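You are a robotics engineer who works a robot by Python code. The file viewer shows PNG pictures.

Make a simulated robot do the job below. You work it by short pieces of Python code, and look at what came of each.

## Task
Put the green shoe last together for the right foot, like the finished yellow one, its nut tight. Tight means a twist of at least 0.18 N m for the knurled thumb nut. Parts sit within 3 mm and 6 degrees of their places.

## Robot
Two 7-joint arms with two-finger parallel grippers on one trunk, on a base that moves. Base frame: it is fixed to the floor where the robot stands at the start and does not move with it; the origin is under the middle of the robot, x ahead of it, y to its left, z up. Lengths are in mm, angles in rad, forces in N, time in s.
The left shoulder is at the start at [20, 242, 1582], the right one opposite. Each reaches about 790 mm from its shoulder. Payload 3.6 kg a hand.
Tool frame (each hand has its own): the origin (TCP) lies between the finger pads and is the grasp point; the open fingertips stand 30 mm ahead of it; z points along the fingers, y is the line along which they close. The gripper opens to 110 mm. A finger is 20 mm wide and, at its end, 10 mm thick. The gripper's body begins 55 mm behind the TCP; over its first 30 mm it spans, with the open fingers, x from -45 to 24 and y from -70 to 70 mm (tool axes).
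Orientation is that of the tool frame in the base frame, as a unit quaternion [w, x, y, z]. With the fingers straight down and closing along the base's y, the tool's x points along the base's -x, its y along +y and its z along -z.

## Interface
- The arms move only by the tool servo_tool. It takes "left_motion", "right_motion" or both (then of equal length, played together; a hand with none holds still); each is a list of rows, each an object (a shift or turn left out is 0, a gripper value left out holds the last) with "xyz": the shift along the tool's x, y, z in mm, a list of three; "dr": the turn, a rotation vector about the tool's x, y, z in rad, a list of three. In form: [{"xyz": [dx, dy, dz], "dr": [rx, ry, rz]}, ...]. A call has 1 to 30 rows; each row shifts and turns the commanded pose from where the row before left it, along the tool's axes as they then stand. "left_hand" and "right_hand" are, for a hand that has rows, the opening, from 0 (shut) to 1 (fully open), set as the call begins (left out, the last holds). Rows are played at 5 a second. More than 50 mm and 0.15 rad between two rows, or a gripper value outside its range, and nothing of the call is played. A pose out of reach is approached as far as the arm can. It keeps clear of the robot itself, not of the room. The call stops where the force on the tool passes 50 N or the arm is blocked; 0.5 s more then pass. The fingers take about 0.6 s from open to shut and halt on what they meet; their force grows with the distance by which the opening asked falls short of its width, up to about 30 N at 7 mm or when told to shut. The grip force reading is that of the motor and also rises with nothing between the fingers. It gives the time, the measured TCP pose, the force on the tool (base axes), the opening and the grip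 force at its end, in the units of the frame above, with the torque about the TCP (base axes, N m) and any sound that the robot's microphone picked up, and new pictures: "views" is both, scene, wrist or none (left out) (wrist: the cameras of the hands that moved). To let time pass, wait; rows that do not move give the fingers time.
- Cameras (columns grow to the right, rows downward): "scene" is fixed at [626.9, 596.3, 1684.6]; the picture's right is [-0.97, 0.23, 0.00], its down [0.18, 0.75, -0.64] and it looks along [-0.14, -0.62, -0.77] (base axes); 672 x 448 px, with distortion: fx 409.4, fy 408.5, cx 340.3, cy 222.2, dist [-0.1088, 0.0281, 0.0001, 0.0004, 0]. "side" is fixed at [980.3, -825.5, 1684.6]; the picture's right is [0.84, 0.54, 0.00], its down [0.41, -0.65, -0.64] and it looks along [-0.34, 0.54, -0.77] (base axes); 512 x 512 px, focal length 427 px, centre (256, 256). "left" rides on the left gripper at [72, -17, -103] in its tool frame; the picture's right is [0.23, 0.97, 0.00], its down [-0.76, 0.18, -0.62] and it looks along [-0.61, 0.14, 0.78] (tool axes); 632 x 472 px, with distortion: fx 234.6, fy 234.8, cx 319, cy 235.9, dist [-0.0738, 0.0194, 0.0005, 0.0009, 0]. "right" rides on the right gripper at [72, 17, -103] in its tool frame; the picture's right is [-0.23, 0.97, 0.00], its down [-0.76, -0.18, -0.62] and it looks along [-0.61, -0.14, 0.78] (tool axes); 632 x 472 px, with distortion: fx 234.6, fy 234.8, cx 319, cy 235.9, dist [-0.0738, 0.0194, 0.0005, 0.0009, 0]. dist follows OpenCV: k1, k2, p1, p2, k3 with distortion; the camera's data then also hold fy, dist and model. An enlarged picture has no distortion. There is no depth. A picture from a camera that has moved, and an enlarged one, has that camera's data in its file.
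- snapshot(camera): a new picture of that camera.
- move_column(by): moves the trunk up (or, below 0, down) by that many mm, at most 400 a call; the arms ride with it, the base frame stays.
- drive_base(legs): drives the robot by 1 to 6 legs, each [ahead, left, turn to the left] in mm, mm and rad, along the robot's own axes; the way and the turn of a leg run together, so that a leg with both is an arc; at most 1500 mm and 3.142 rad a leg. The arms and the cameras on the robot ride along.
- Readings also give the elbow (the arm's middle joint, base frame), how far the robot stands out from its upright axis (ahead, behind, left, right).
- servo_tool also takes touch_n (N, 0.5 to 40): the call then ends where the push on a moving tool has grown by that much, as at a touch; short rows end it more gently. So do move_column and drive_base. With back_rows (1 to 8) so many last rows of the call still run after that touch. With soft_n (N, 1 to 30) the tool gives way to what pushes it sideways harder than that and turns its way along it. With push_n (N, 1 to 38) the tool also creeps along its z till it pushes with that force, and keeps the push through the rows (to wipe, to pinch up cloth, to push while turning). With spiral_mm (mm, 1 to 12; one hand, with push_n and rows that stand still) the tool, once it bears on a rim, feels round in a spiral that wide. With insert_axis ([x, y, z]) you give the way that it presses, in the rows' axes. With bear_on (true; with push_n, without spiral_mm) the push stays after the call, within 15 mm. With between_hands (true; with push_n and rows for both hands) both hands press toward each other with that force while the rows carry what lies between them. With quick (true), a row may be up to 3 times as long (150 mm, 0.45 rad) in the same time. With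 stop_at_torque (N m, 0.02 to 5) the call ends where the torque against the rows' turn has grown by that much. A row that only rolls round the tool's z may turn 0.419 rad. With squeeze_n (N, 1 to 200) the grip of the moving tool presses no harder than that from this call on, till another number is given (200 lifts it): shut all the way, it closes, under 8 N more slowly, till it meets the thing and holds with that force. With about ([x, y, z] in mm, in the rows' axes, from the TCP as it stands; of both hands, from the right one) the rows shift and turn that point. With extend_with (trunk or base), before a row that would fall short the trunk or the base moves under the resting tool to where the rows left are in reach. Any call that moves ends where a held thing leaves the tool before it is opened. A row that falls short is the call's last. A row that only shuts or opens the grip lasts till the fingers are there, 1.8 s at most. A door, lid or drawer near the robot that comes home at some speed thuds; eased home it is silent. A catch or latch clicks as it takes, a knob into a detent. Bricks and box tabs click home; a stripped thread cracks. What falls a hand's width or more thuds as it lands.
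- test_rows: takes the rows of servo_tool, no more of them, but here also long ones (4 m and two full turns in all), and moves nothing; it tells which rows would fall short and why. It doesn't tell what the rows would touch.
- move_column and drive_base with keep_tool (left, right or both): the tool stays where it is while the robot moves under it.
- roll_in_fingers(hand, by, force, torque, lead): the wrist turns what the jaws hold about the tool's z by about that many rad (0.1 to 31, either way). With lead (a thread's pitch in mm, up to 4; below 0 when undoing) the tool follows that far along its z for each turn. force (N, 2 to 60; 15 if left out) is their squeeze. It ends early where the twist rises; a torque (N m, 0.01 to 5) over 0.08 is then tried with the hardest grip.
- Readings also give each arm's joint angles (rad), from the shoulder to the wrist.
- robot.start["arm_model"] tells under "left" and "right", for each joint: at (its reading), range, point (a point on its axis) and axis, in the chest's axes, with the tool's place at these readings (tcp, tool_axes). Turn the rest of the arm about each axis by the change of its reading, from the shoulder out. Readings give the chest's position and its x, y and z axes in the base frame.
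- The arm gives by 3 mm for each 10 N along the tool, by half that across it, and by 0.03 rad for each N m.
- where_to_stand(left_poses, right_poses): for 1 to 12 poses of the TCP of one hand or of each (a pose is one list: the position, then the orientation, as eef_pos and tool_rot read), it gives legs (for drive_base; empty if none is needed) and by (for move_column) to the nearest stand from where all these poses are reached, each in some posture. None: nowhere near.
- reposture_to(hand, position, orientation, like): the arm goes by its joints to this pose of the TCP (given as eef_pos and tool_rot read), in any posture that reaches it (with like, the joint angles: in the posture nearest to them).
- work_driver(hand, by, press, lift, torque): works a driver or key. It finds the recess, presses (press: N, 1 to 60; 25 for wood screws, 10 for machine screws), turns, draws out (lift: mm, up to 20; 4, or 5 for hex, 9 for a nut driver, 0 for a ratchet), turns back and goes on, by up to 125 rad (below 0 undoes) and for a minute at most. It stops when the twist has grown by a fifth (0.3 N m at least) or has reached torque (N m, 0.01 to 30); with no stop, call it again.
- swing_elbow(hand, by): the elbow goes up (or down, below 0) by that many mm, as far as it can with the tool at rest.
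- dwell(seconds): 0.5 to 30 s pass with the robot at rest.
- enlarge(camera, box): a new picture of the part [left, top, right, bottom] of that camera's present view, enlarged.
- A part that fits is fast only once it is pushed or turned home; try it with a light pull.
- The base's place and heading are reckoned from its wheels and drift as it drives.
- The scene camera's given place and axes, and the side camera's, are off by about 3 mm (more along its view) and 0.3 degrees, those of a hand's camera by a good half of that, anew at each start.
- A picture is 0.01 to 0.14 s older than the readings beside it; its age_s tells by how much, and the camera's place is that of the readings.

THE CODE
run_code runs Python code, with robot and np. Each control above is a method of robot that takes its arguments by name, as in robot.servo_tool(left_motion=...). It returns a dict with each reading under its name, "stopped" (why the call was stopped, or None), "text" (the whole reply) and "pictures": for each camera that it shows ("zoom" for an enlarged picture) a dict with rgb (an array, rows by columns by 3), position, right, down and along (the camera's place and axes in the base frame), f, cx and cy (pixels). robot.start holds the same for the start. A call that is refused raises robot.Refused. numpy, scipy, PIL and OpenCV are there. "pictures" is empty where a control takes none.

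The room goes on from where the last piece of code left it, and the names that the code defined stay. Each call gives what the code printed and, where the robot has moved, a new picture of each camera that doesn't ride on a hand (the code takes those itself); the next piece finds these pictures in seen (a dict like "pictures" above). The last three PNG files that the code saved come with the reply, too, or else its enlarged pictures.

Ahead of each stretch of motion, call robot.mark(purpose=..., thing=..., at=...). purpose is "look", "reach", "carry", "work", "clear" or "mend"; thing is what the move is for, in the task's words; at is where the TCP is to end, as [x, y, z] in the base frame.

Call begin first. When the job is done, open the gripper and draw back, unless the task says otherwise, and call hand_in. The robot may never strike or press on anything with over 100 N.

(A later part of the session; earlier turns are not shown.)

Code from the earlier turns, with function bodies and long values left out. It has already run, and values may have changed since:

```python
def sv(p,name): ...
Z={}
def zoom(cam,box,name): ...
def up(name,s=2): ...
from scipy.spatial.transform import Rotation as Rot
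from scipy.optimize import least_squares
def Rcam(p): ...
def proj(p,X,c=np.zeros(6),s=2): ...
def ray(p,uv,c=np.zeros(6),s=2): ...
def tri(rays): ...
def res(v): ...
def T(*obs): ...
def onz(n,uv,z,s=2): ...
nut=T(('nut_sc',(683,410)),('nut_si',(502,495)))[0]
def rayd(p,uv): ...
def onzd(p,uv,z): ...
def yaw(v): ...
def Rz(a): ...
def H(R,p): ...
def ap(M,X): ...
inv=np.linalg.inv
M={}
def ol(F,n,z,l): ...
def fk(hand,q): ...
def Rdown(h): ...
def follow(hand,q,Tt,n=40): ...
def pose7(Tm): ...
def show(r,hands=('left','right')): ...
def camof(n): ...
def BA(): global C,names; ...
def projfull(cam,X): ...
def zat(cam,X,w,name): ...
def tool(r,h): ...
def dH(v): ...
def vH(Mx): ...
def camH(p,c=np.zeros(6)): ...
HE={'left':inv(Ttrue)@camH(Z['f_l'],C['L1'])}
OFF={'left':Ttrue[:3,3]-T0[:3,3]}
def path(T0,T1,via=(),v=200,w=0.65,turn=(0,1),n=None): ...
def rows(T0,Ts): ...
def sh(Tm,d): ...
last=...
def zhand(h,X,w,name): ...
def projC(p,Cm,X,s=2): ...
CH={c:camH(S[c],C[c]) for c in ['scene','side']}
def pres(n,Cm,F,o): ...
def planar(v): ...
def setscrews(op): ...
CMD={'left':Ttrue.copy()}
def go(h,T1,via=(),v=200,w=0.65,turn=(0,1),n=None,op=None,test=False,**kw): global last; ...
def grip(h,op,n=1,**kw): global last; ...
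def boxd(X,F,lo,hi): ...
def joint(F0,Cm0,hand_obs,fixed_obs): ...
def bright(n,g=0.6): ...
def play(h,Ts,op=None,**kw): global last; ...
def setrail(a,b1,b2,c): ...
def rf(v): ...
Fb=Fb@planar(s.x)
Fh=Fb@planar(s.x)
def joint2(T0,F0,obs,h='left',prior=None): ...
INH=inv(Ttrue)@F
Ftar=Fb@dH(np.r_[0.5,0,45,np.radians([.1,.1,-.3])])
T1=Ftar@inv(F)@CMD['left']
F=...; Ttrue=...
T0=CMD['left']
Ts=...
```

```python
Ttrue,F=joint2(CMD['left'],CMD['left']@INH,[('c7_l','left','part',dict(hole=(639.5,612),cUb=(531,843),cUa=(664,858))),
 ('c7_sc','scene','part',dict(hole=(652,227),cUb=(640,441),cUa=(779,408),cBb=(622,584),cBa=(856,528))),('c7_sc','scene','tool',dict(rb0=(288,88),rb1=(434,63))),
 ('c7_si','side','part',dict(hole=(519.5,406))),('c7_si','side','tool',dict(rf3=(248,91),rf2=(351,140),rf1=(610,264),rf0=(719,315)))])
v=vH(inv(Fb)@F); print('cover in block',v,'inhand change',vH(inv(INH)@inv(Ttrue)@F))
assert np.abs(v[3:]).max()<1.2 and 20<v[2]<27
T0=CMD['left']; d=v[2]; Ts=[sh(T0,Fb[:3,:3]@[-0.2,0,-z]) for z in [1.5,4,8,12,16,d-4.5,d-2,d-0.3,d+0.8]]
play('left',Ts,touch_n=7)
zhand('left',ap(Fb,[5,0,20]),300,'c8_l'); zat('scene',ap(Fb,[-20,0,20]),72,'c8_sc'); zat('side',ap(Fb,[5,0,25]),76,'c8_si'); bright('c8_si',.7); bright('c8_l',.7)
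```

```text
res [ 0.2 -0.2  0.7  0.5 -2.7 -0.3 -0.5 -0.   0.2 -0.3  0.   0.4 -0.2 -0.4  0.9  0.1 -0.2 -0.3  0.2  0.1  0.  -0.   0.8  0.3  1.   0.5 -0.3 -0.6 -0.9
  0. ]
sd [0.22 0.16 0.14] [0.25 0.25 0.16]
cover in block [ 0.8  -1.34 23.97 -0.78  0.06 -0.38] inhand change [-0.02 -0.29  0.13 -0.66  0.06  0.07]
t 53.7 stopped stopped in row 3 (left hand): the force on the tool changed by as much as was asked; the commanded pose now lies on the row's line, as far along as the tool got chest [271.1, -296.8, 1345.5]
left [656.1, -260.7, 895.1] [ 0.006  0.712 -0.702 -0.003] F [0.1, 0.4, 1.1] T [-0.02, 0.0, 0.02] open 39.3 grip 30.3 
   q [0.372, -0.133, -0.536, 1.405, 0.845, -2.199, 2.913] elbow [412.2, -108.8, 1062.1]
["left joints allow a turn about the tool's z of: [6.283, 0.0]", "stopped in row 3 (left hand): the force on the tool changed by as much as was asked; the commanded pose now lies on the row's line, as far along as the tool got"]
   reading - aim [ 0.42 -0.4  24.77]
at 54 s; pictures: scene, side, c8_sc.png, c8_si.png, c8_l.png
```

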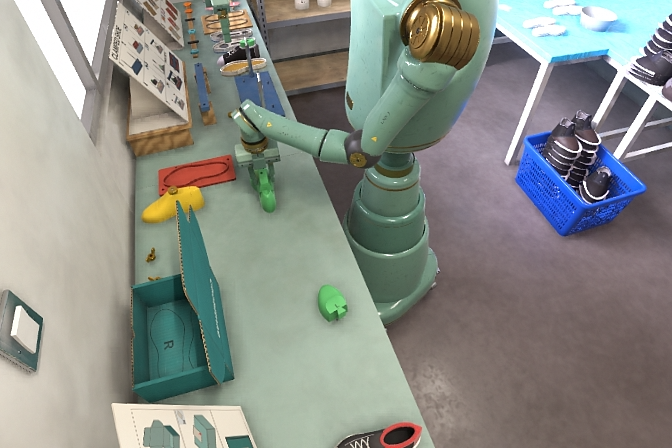

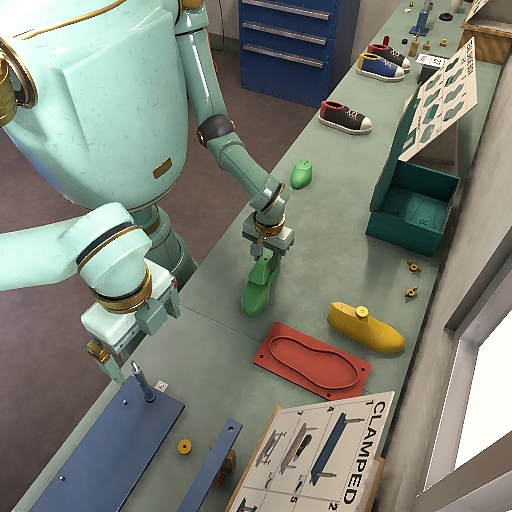

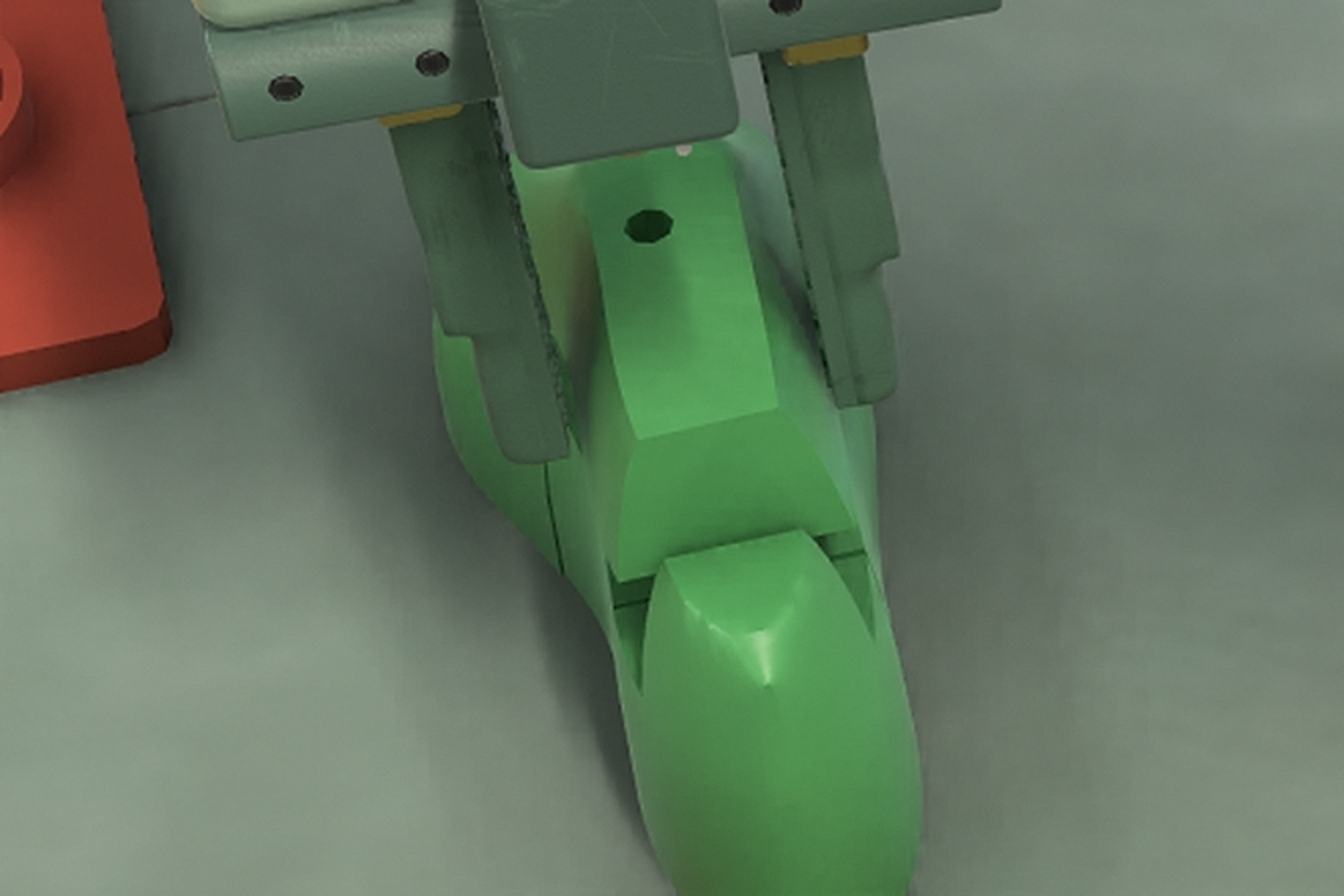

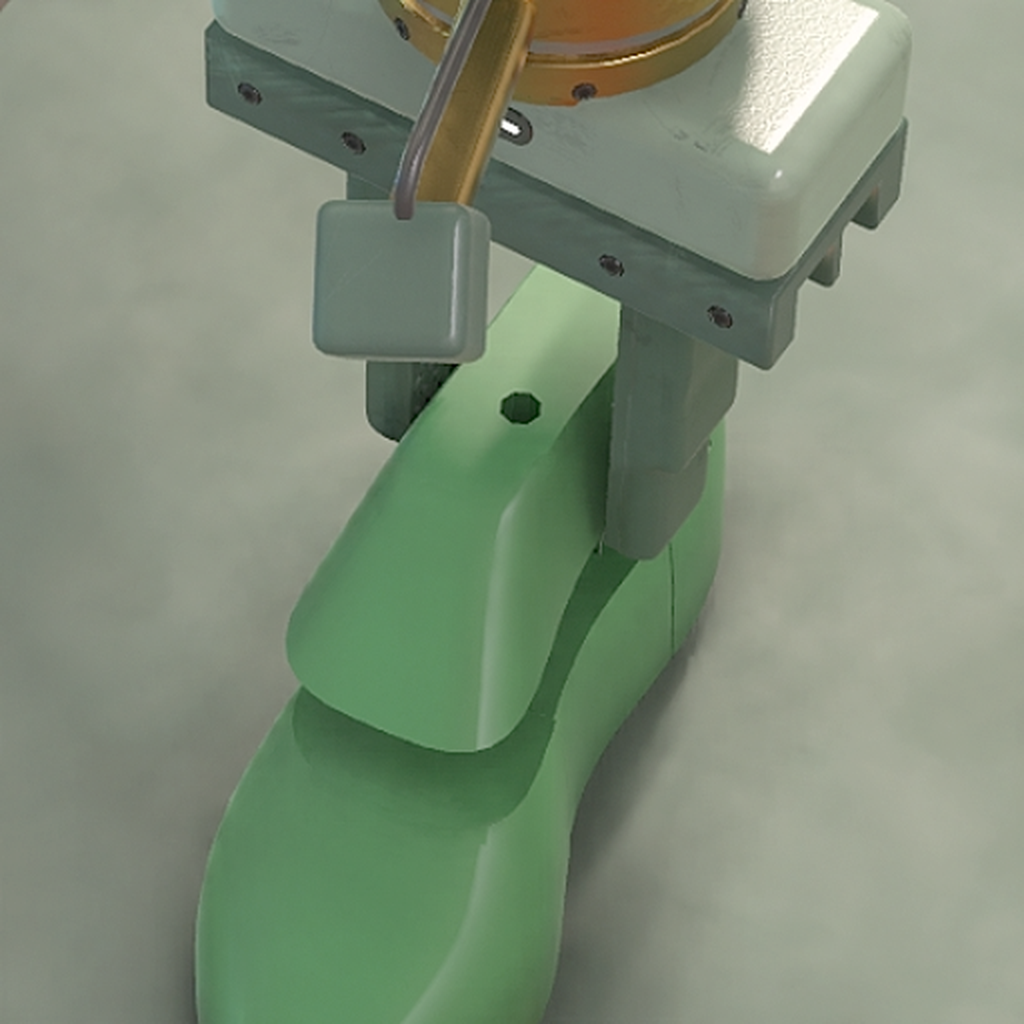

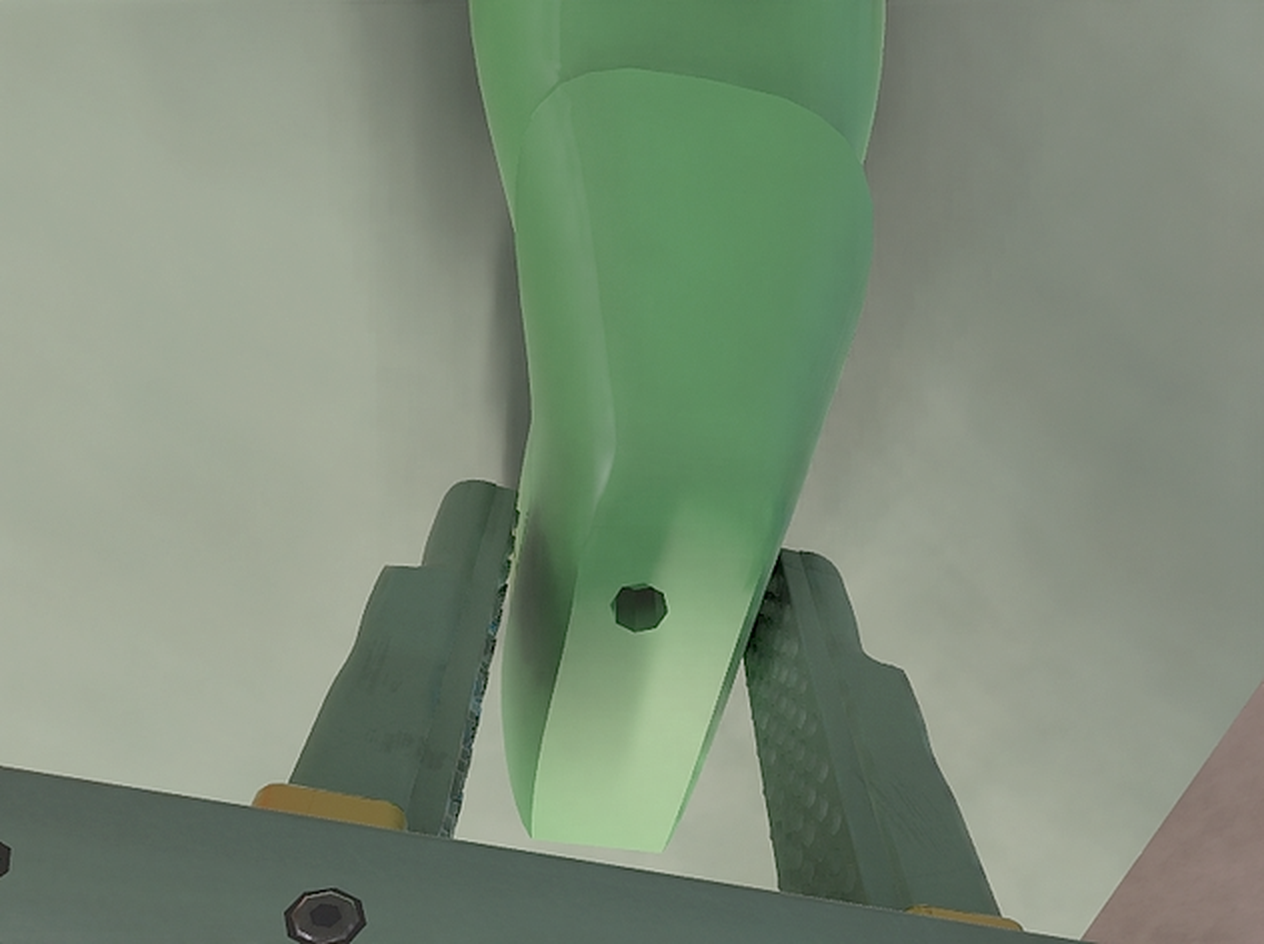

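```python
zat('scene',ap(Fb,[-25,0,18]),48,'c9_sc'); bright('c9_sc',.8)
zat('side',ap(Fb,[0,12,5]),48,'c9_si'); bright('c9_si',.7)
for n,c,ks in [('c9_sc','scene',['Tpa','Tpb','Tnb','Bnb']),('c9_si','side',['Tpb','Tnb','Bpb','Bnb'])]: print(n,{k:projC(Z[n],CH[c],ap(Fb,M[k])) for k in ks})
print([ (z,projC(Z['m3_si'],CH['side'],ap(Fb,[2.6,1.5,z]))) for z in (22,23,24,25)])
```

```text
c9_sc {'Tpa': array([949.9 , 545.78]), 'Tpb': array([571.91, 633.28]), 'Tnb': array([473.42, 313.63]), 'Bnb': array([500.55, 586.51])}
c9_si {'Tpb': array([657.09, 425.89]), 'Tnb': array([478.67, 733.31]), 'Bpb': array([662.17, 638.3 ]), 'Bnb': array([498.76, 945.46])}
[(22, array([510.64, 470.87])), (23, array([510.77, 466.25])), (24, array([510.91, 461.62])), (25, array([511.05, 456.98]))]
at 54 s; pictures: c9_sc.png, c9_si.png
```

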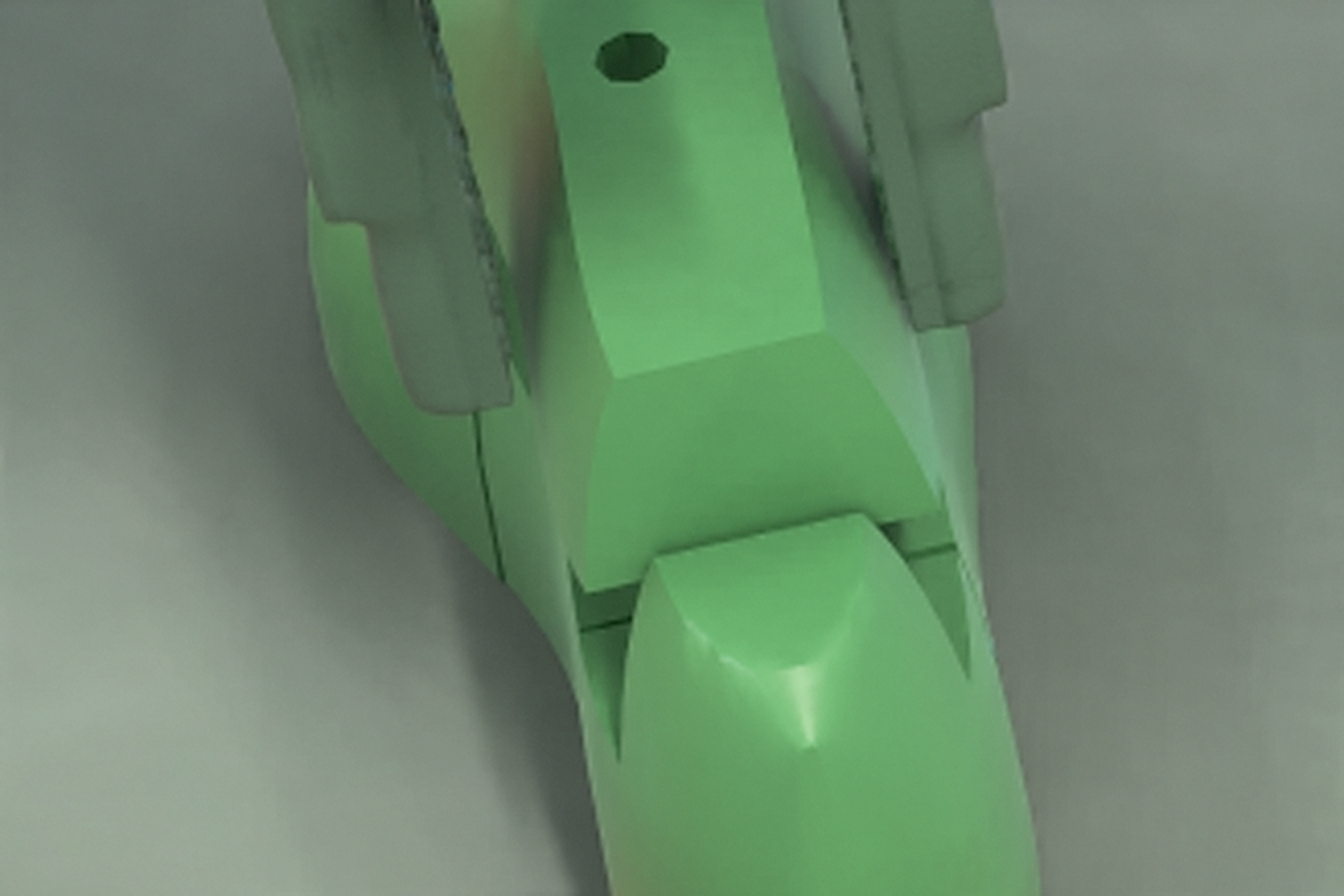

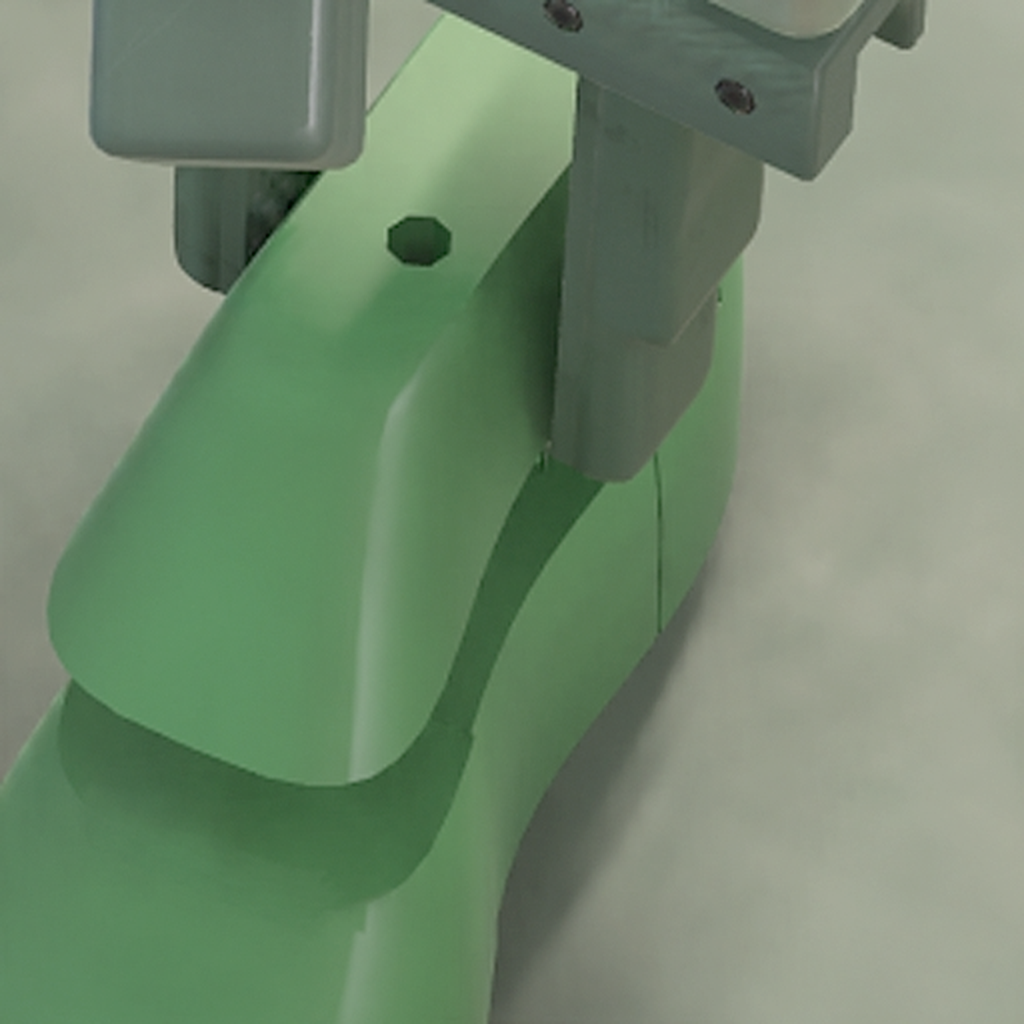

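```python
s=least_squares(lambda v:np.r_[pres('c9_sc',CH['scene'],Fb@planar(v),dict(Tpa=(956,543),Tpb=(579,629),Bnb=(503,583))),pres('c9_si',CH['side'],Fb@planar(v),dict(Tnb=(473,736),Bpb=(659,635)))],[0,0,0]); print('block',s.x,s.fun.round(1)); Fb=Fb@planar(s.x)
s=least_squares(lambda v:pres('c9_sc',CH['scene'],Fb@planar(v),dict(hUn=(656,557),hUp=(863,513),hK=(812,749))),[-25,0,0]); print('heel',s.x,s.fun.round(1)); Fh=Fb@planar(s.x)
Ttrue,F=joint2(Ttrue,F,[('c8_l','left','part',dict(hole=(639.5,608),cUb=(531,838),cUa=(664,853))),
 ('c9_sc','scene','part',dict(hole=(631.5,57),cUb=(614,379),cUa=(823,329),cBb=(586,594),cBa=(940,509))),('c8_sc','scene','tool',dict(rb0=(285.5,87.5),rb1=(432,62.5))),
 ('c9_si','side','part',dict(hole=(419.5,241))),('c8_si','side','tool',dict(rf3=(249,93),rf2=(353,142),rf1=(611,266),rf0=(721,317)))])
print('cover in block',vH(inv(Fb)@F),ap(inv(Fb)@F,[[0,0,0],[0,0,17]]))
```

```text
block [ 0.32 -0.55  0.23] [-0.8 -1.3 -1.3  1.2  1.3  1.1  1.2 -2.6 -2.6  2.7]
heel [-25.74  -0.27  -1.77] [-0.1  0.4  0.3  0.4 -0.1 -0.7]
res [ 0.1 -0.9  0.5  0.6 -2.8  0.1 -0.5 -0.1  0.3 -0.4 -0.1  0.9  0.8 -1.   0.   0.4 -0.3 -0.2 -0.3  0.3  0.2 -0.1  0.9  0.6  0.2  0.7  0.1 -0.8 -1.5
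 -0.2]
sd [0.16 0.12 0.1 ] [0.18 0.2  0.12]
cover in block [ 0.87 -0.33 23.99 -0.81 -0.04 -0.59] [[ 0.87 -0.33 23.99]
 [ 0.86 -0.09 40.99]]
at 54 s; pictures: none, as the robot has not moved
```

```python
T0=CMD['left']; Ts=[sh(T0,Fb[:3,:3]@[x,y,-z]) for x,y,z in [(-.5,.2,-.2),(-.8,.3,0.2),(-.9,.3,0.9),(-.9,.3,2),(-.9,.3,4),(-.9,.2,8),(-.9,.2,12),(-.9,.1,16),(-.9,.1,19.5),(-.9,.1,22),(-.9,.1,23.7),(-.9,.1,24.6)]]
play('left',Ts,touch_n=7)
zhand('left',ap(Fb,[5,0,20]),300,'c10_l'); zat('scene',ap(Fb,[-20,0,20]),60,'c10_sc'); zat('side',ap(Fb,[5,0,25]),64,'c10_si'); bright('c10_si',.7); bright('c10_l',.7)
```

```text
t 56.5 stopped None chest [271.2, -296.9, 1345.9]
left [655.2, -258.5, 872.2] [ 0.006  0.712 -0.702 -0.004] F [0.6, -0.5, -0.6] T [0.01, -0.02, -0.01] open 39.3 grip 30.1 
   q [0.358, -0.14, -0.522, 1.332, 0.754, -2.077, 2.824] elbow [407.7, -111.4, 1065.6]
["left joints allow a turn about the tool's z of: [6.109, 0.0]"]
   reading - aim [-0.91  1.29  1.7 ]
at 56 s; pictures: scene, side, c10_sc.png, c10_si.png, c10_l.png
```

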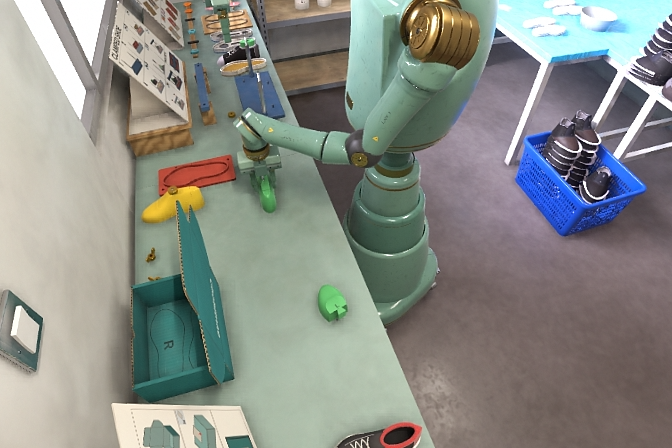

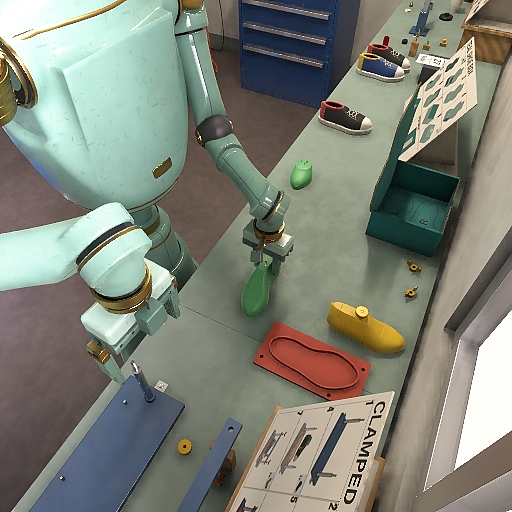

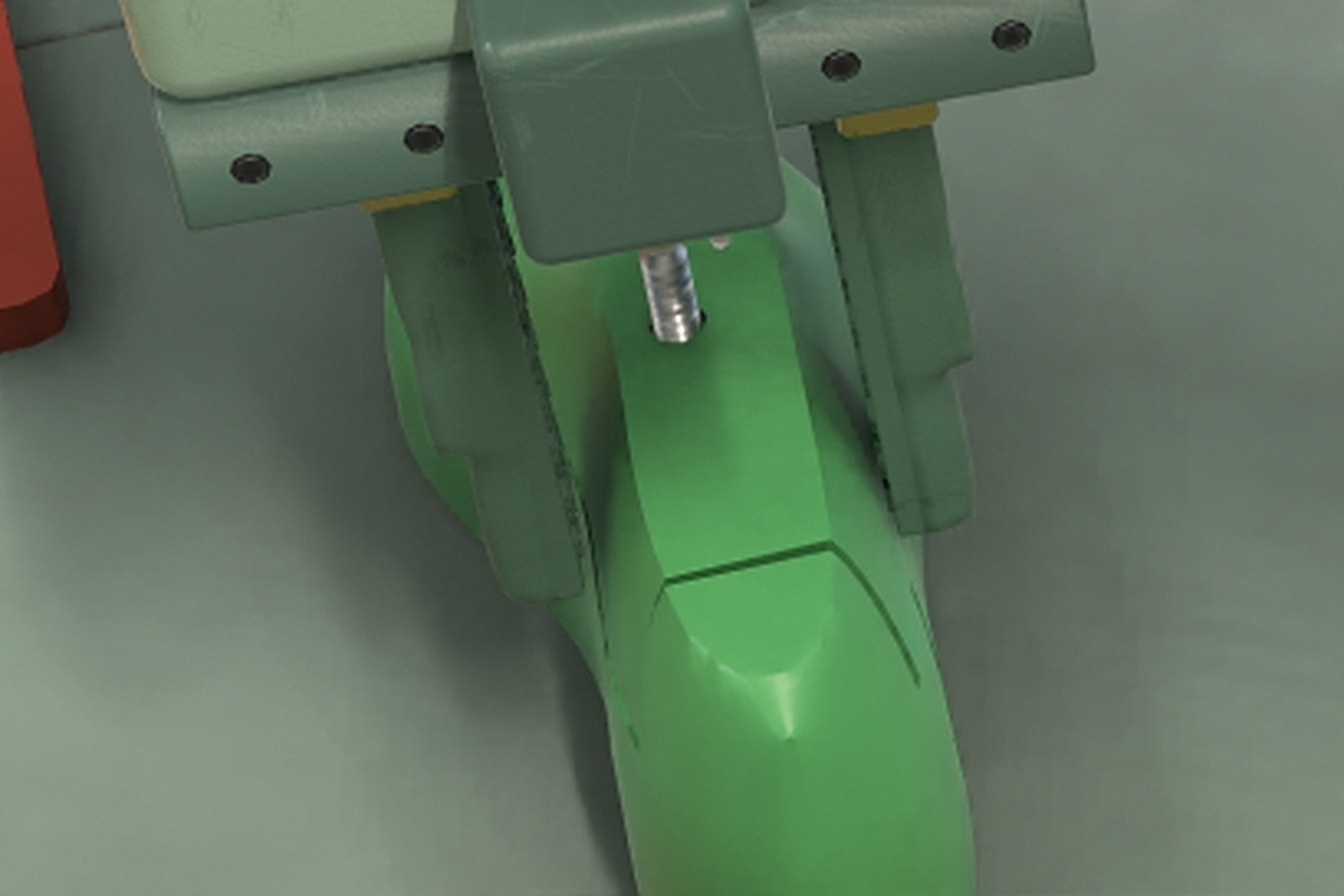

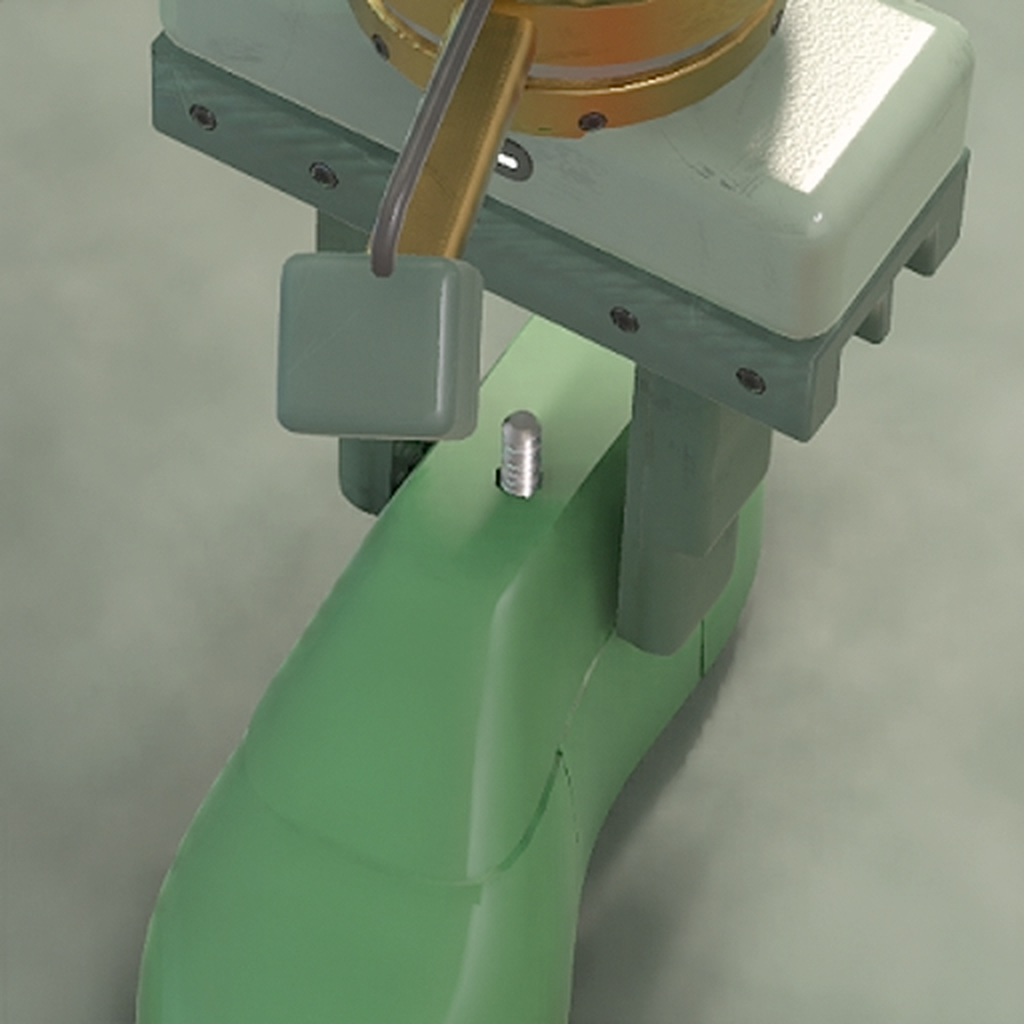

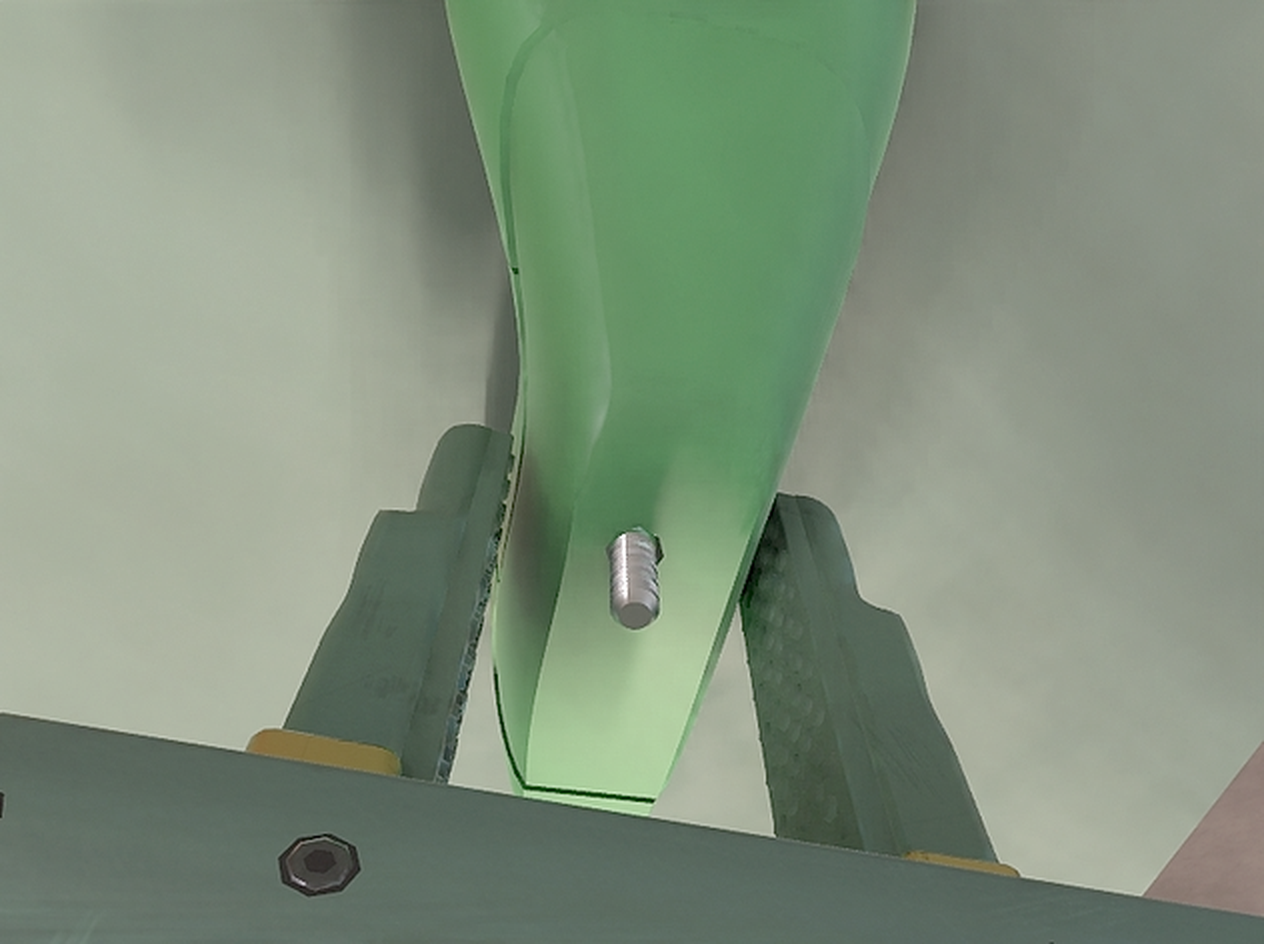

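```python
Ttrue,F=joint2(CMD['left'],Fb,[('c10_l','left','part',dict(cUb=(526,785),cUa=(656,799))),
 ('c10_sc','scene','part',dict(cUb=(665,579),cUa=(830,541),hole=(678,324))),('c10_sc','scene','tool',dict(rb0=(251,168),rb1=(424,138),rb2=(841,65),rb3=(1011,35))),
 ('c10_si','side','part',dict(hole=(519.5,479))),('c10_si','side','tool',dict(rf3=(202,116),rf2=(323,175),rf1=(624,319),rf0=(751,380)))])
print('cover in block',vH(inv(Fb)@F),'tool vs aim',vH(inv(CMD['left'])@Ttrue),'off',Ttrue[:3,3]-tool(last,'left')[:3,3])
st=onz('c10_si',(522,421),884.07); print(st,ap(inv(Fb),st)); Fb[:2,3]=st[:2]
CMD['left']=H(CMD['left'][:3,:3],Ttrue[:3,3])
TIP=H(np.eye(3),[0,0,30])
Thold=Fb@H(Rdown(-2)@Rot.from_euler('y',65,degrees=True).as_matrix(),[-16,-1.4,18])@inv(TIP); print(Thold)
Tsl=[x@inv(TIP) for x in path(CMD['left']@TIP,Thold@TIP,w=0.55)]
print(len(Tsl),robot.test_rows(left_motion=rows(CMD['left'],Tsl))['text'])
for x in Tsl: print(ap(inv(x)@Fb,[[-70,0,24],[-62,0,28]]).round(0).tolist(), ap(x,[-45,0,-57]).round(0))
q,e,pts=follow('left',last['left_joint angles'],sh(Thold,-np.array(last['chest position']))); print(q,e,pts+last['chest position'])
show(last,['right'])
OFF['right']=np.array([-2.0,-1.5,1.0]); CMD['right']=sh(tool(last,'right'),OFF['right'])
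HE['right']=H(Rcam(dict(right=[-0.2269,0.9739,0],down=[-0.762,-0.1775,-0.623],along=[-0.6065,-0.1415,0.7825])).T,[72,17,-103])
Tn=H(Rdown(205),nut+[0,0,19]); p0=CMD['right'][:3,3]; p1=Tn[:3,3]
go('right',sh(Tn,[0,0,35]),via=[p1+[0,0,230],p1+[0,0,120]],turn=(0,.55),test=True)
zhand('right',nut,100,'n1_r'); zat('side',nut,32,'n1_si'); sv(robot.snapshot(camera='right')['pictures']['right'],'r.png')
```

```text
res [-0.4  0.1 -0.5 -0.2  0.8 -0.  -0.2 -0.1 -0.2  0.1  0.3 -0.2 -0.1 -0.3 -0.   0.  -0.5  0.4 -0.3 -0.1  0.7  0.9  0.2 -0.3  0.1  0.  -0.6 -0.4]
sd [0.23 0.29 0.15] [0.54 0.27 0.16]
cover in block [-0.88 -1.04  0.01 -0.41  0.25 -0.51] tool vs aim [-1.55  1.15 -1.95 -0.11 -0.06  0.19] off [-2.23 -1.55  2.26]
[ 654.97 -269.12  884.07] [-0.86 -0.69 42.  ]
[[   0.03   -1.      0.06  650.35]
 [  -0.42   -0.06   -0.9  -226.19]
 [   0.91    0.     -0.42  872.75]
 [   0.      0.      0.      1.  ]]
13 every row is in reach
[[-60.0, 4.0, 7.0], [-51.0, 3.0, 3.0]] [ 653. -211.  930.]
[[-57.0, 3.0, 4.0], [-49.0, 3.0, 1.0]] [ 652. -205.  928.]
[[-54.0, 3.0, -0.0], [-45.0, 3.0, -2.0]] [ 652. -196.  923.]
[[-51.0, 3.0, -4.0], [-42.0, 2.0, -5.0]] [ 651. -188.  918.]
[[-47.0, 2.0, -8.0], [-38.0, 2.0, -8.0]] [ 650. -181.  912.]
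[[-43.0, 2.0, -11.0], [-34.0, 2.0, -11.0]] [ 650. -175.  905.]
[[-39.0, 2.0, -14.0], [-30.0, 1.0, -13.0]] [ 649. -169.  898.]
[[-35.0, 2.0, -17.0], [-26.0, 1.0, -14.0]] [ 648. -165.  890.]
[[-30.0, 1.0, -19.0], [-22.0, 1.0, -15.0]] [ 648. -161.  881.]
[[-26.0, 1.0, -20.0], [-18.0, 1.0, -16.0]] [ 647. -159.  873.]
[[-22.0, 1.0, -21.0], [-14.0, 0.0, -16.0]] [ 647. -157.  865.]
[[-19.0, 1.0, -22.0], [-11.0, 0.0, -16.0]] [ 646. -156.  859.]
[[-17.0, 0.0, -21.0], [-10.0, 0.0, -16.0]] [ 646. -156.  856.]
[ 0.14  0.04 -0.05  1.22  1.71 -1.67  1.92] 5.684341886080802e-14 [[ 290.7  -122.9  1346.1 ]
 [ 290.7   -54.9  1346.1 ]
 [ 304.13  -51.62 1253.52]
 [ 364.38  -45.35 1041.7 ]
 [ 448.37  -47.21  993.91]
 [ 639.75  -54.32  953.05]
 [ 642.85 -104.07  929.8 ]]
t 56.5 stopped None chest [271.2, -296.9, 1345.9]
right [693.1, -660.3, 1155.1] [ 0.001 -0.003  1.     0.   ] F [0.0, -0.1, -0.3] T [-0.01, 0.01, -0.01] open 109.7 grip 0.0 
   q [1.267, 1.124, -1.126, 1.799, 2.199, -2.147, 1.377] elbow [448.4, -808.8, 1305.7]
["left joints allow a turn about the tool's z of: [6.109, 0.0]"]
TEST 10 every row is in reach
[[ 696.29 -665.83 1145.2  -178.49]
 [ 706.86 -674.05 1121.45 -174.8 ]
 [ 719.45 -683.83 1088.79 -168.38]
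 [ 729.41 -691.58 1054.84 -161.73]
 [ 734.95 -695.88 1019.23 -156.42]
 [ 735.23 -696.1   982.87 -155.  ]
 [ 735.23 -696.1   946.51 -155.  ]
 [ 735.23 -696.1   910.15 -155.  ]
 [ 735.23 -696.1   882.87 -155.  ]
 [ 735.23 -696.1   870.15 -155.  ]]
at 56 s; pictures: scene, side, n1_r.png, n1_si.png, r.png
```

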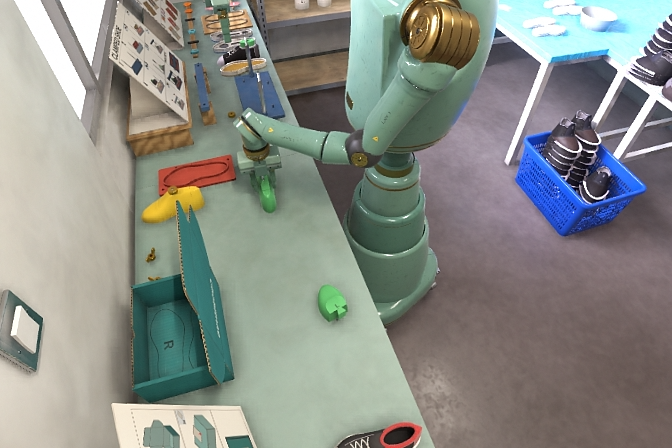

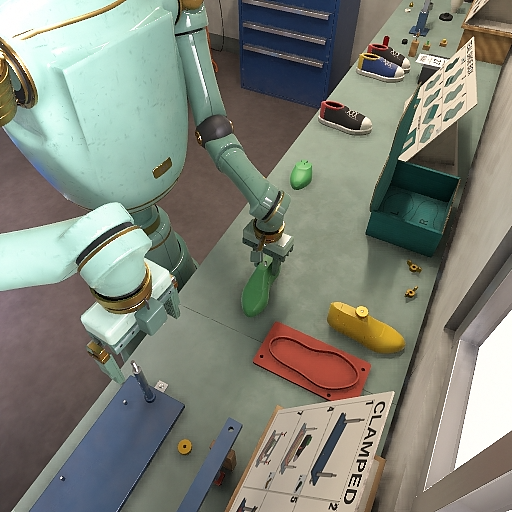

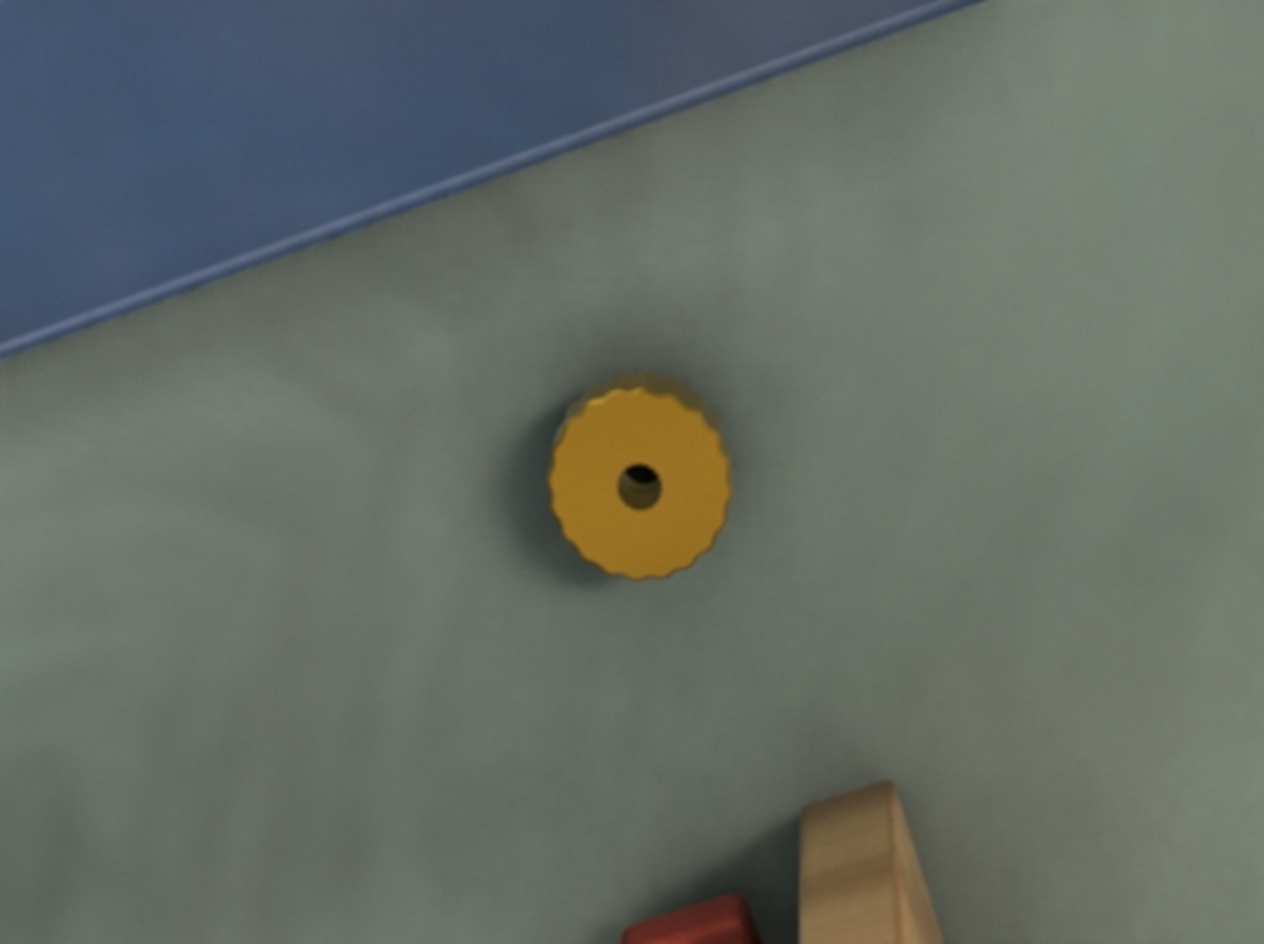

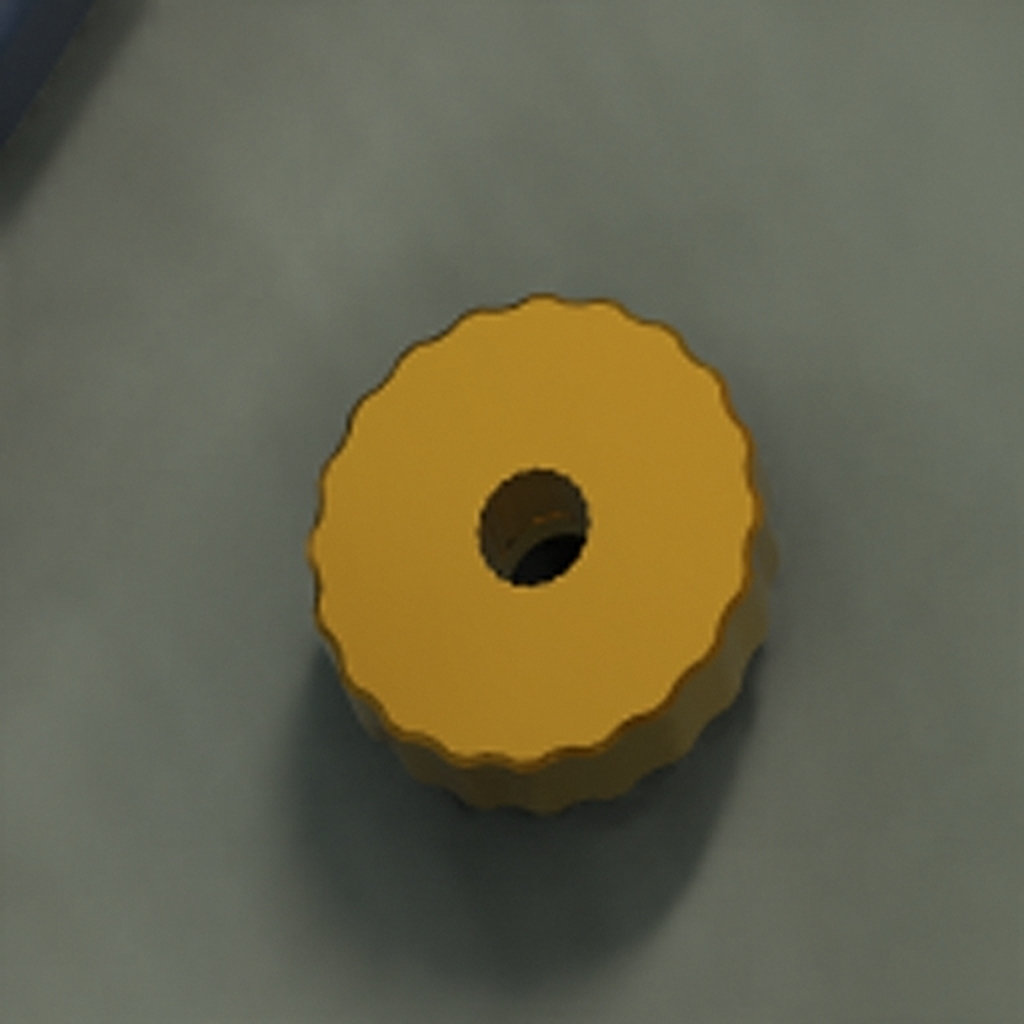

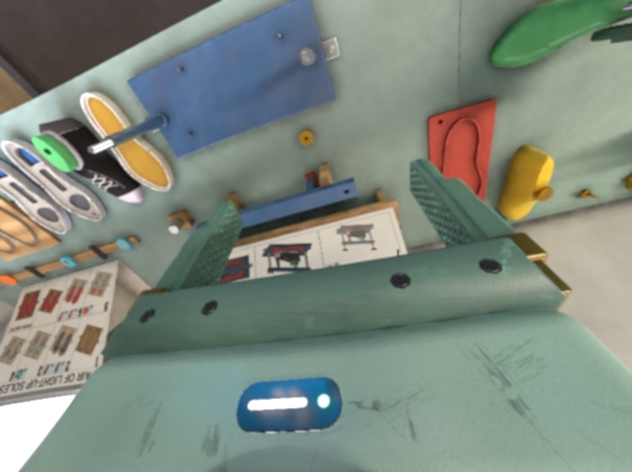

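```python
Thold=Fb@H(Rdown(-2)@Rot.from_euler('y',65,degrees=True).as_matrix(),[-16,-1.4,-21])@inv(TIP)
Tsl=[x@inv(TIP) for x in path(CMD['left']@TIP,Thold@TIP,w=0.55)]
t=robot.test_rows(left_motion=rows(CMD['left'],Tsl))['text']; print(t)
cl=[(ap(inv(x)@Fb,[[-71,0,24],[-62,0,28],[-71,0,-10]])[:,2].min().round(0), ap(x,[-45,0,-57])[2].round(0)) for x in Tsl]; print(cl)
q,e,pts=follow('left',last['left_joint angles'],sh(Thold,-np.array(last['chest position']))); print(q,e,pts[3:]+last['chest position'])
assert 'every row is in reach' in t and min(c[0] for c in cl)>-45 and min(c[1] for c in cl)>812
robot.mark(purpose='clear',thing='top cover of the green shoe last',at=CMD['left'][:3,3].tolist())
grip('left',66)
robot.mark(purpose='reach',thing='green shoe last (to steady it)',at=Thold[:3,3].tolist())
play('left',Tsl)
zhand('left',ap(Fb,[-22,0,20]),360,'k1_l'); zat('scene',ap(Fb,[-40,0,20]),120,'k1_sc'); zat('side',ap(Fb,[-35,0,15]),76,'k1_si')
```

```text
every row is in reach
[(np.float64(1.0), np.float64(928.0)), (np.float64(-5.0), np.float64(922.0)), (np.float64(-11.0), np.float64(914.0)), (np.float64(-17.0), np.float64(906.0)), (np.float64(-22.0), np.float64(897.0)), (np.float64(-27.0), np.float64(887.0)), (np.float64(-32.0), np.float64(877.0)), (np.float64(-35.0), np.float64(866.0)), (np.float64(-37.0), np.float64(855.0)), (np.float64(-39.0), np.float64(843.0)), (np.float64(-40.0), np.float64(831.0)), (np.float64(-39.0), np.float64(822.0)), (np.float64(-39.0), np.float64(817.0))]
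[ 0.2   0.03 -0.06  0.99  1.71 -1.59  1.73] 2.3437142008433856e-13 [[ 382.6   -46.76 1046.66]
 [ 457.63  -48.02  985.75]
 [ 639.75  -54.32  914.05]
 [ 642.85 -104.07  890.8 ]]
t 57.1 stopped None chest [271.2, -296.9, 1345.9]
left [654.9, -258.6, 872.3] [ 0.006  0.711 -0.703 -0.004] F [0.3, 0.6, 0.6] T [0.02, -0.01, 0.0] open 66.1 grip 0.1 
   q [0.356, -0.14, -0.52, 1.333, 0.754, -2.079, 2.824] elbow [406.7, -111.8, 1061.3]
["left joints allow a turn about the tool's z of: [6.109, 0.0]"]
t 59.9 stopped None chest [271.3, -296.7, 1345.9]
left [652.4, -225.4, 830.4] [ 0.369  0.615 -0.578  0.389] F [-0.9, -0.1, -0.6] T [-0.02, 0.0, 0.0] open 66.1 grip 0.1 
   q [0.271, 0.023, -0.045, 0.953, 1.696, -1.606, 1.724] elbow [387.0, -46.3, 1047.5]
["left joints allow a turn about the tool's z of: [4.712, -1.222]"]
   reading - aim [ 0.05 -1.01 -1.35]
at 60 s; pictures: scene, side, k1_l.png, k1_sc.png, k1_si.png
```

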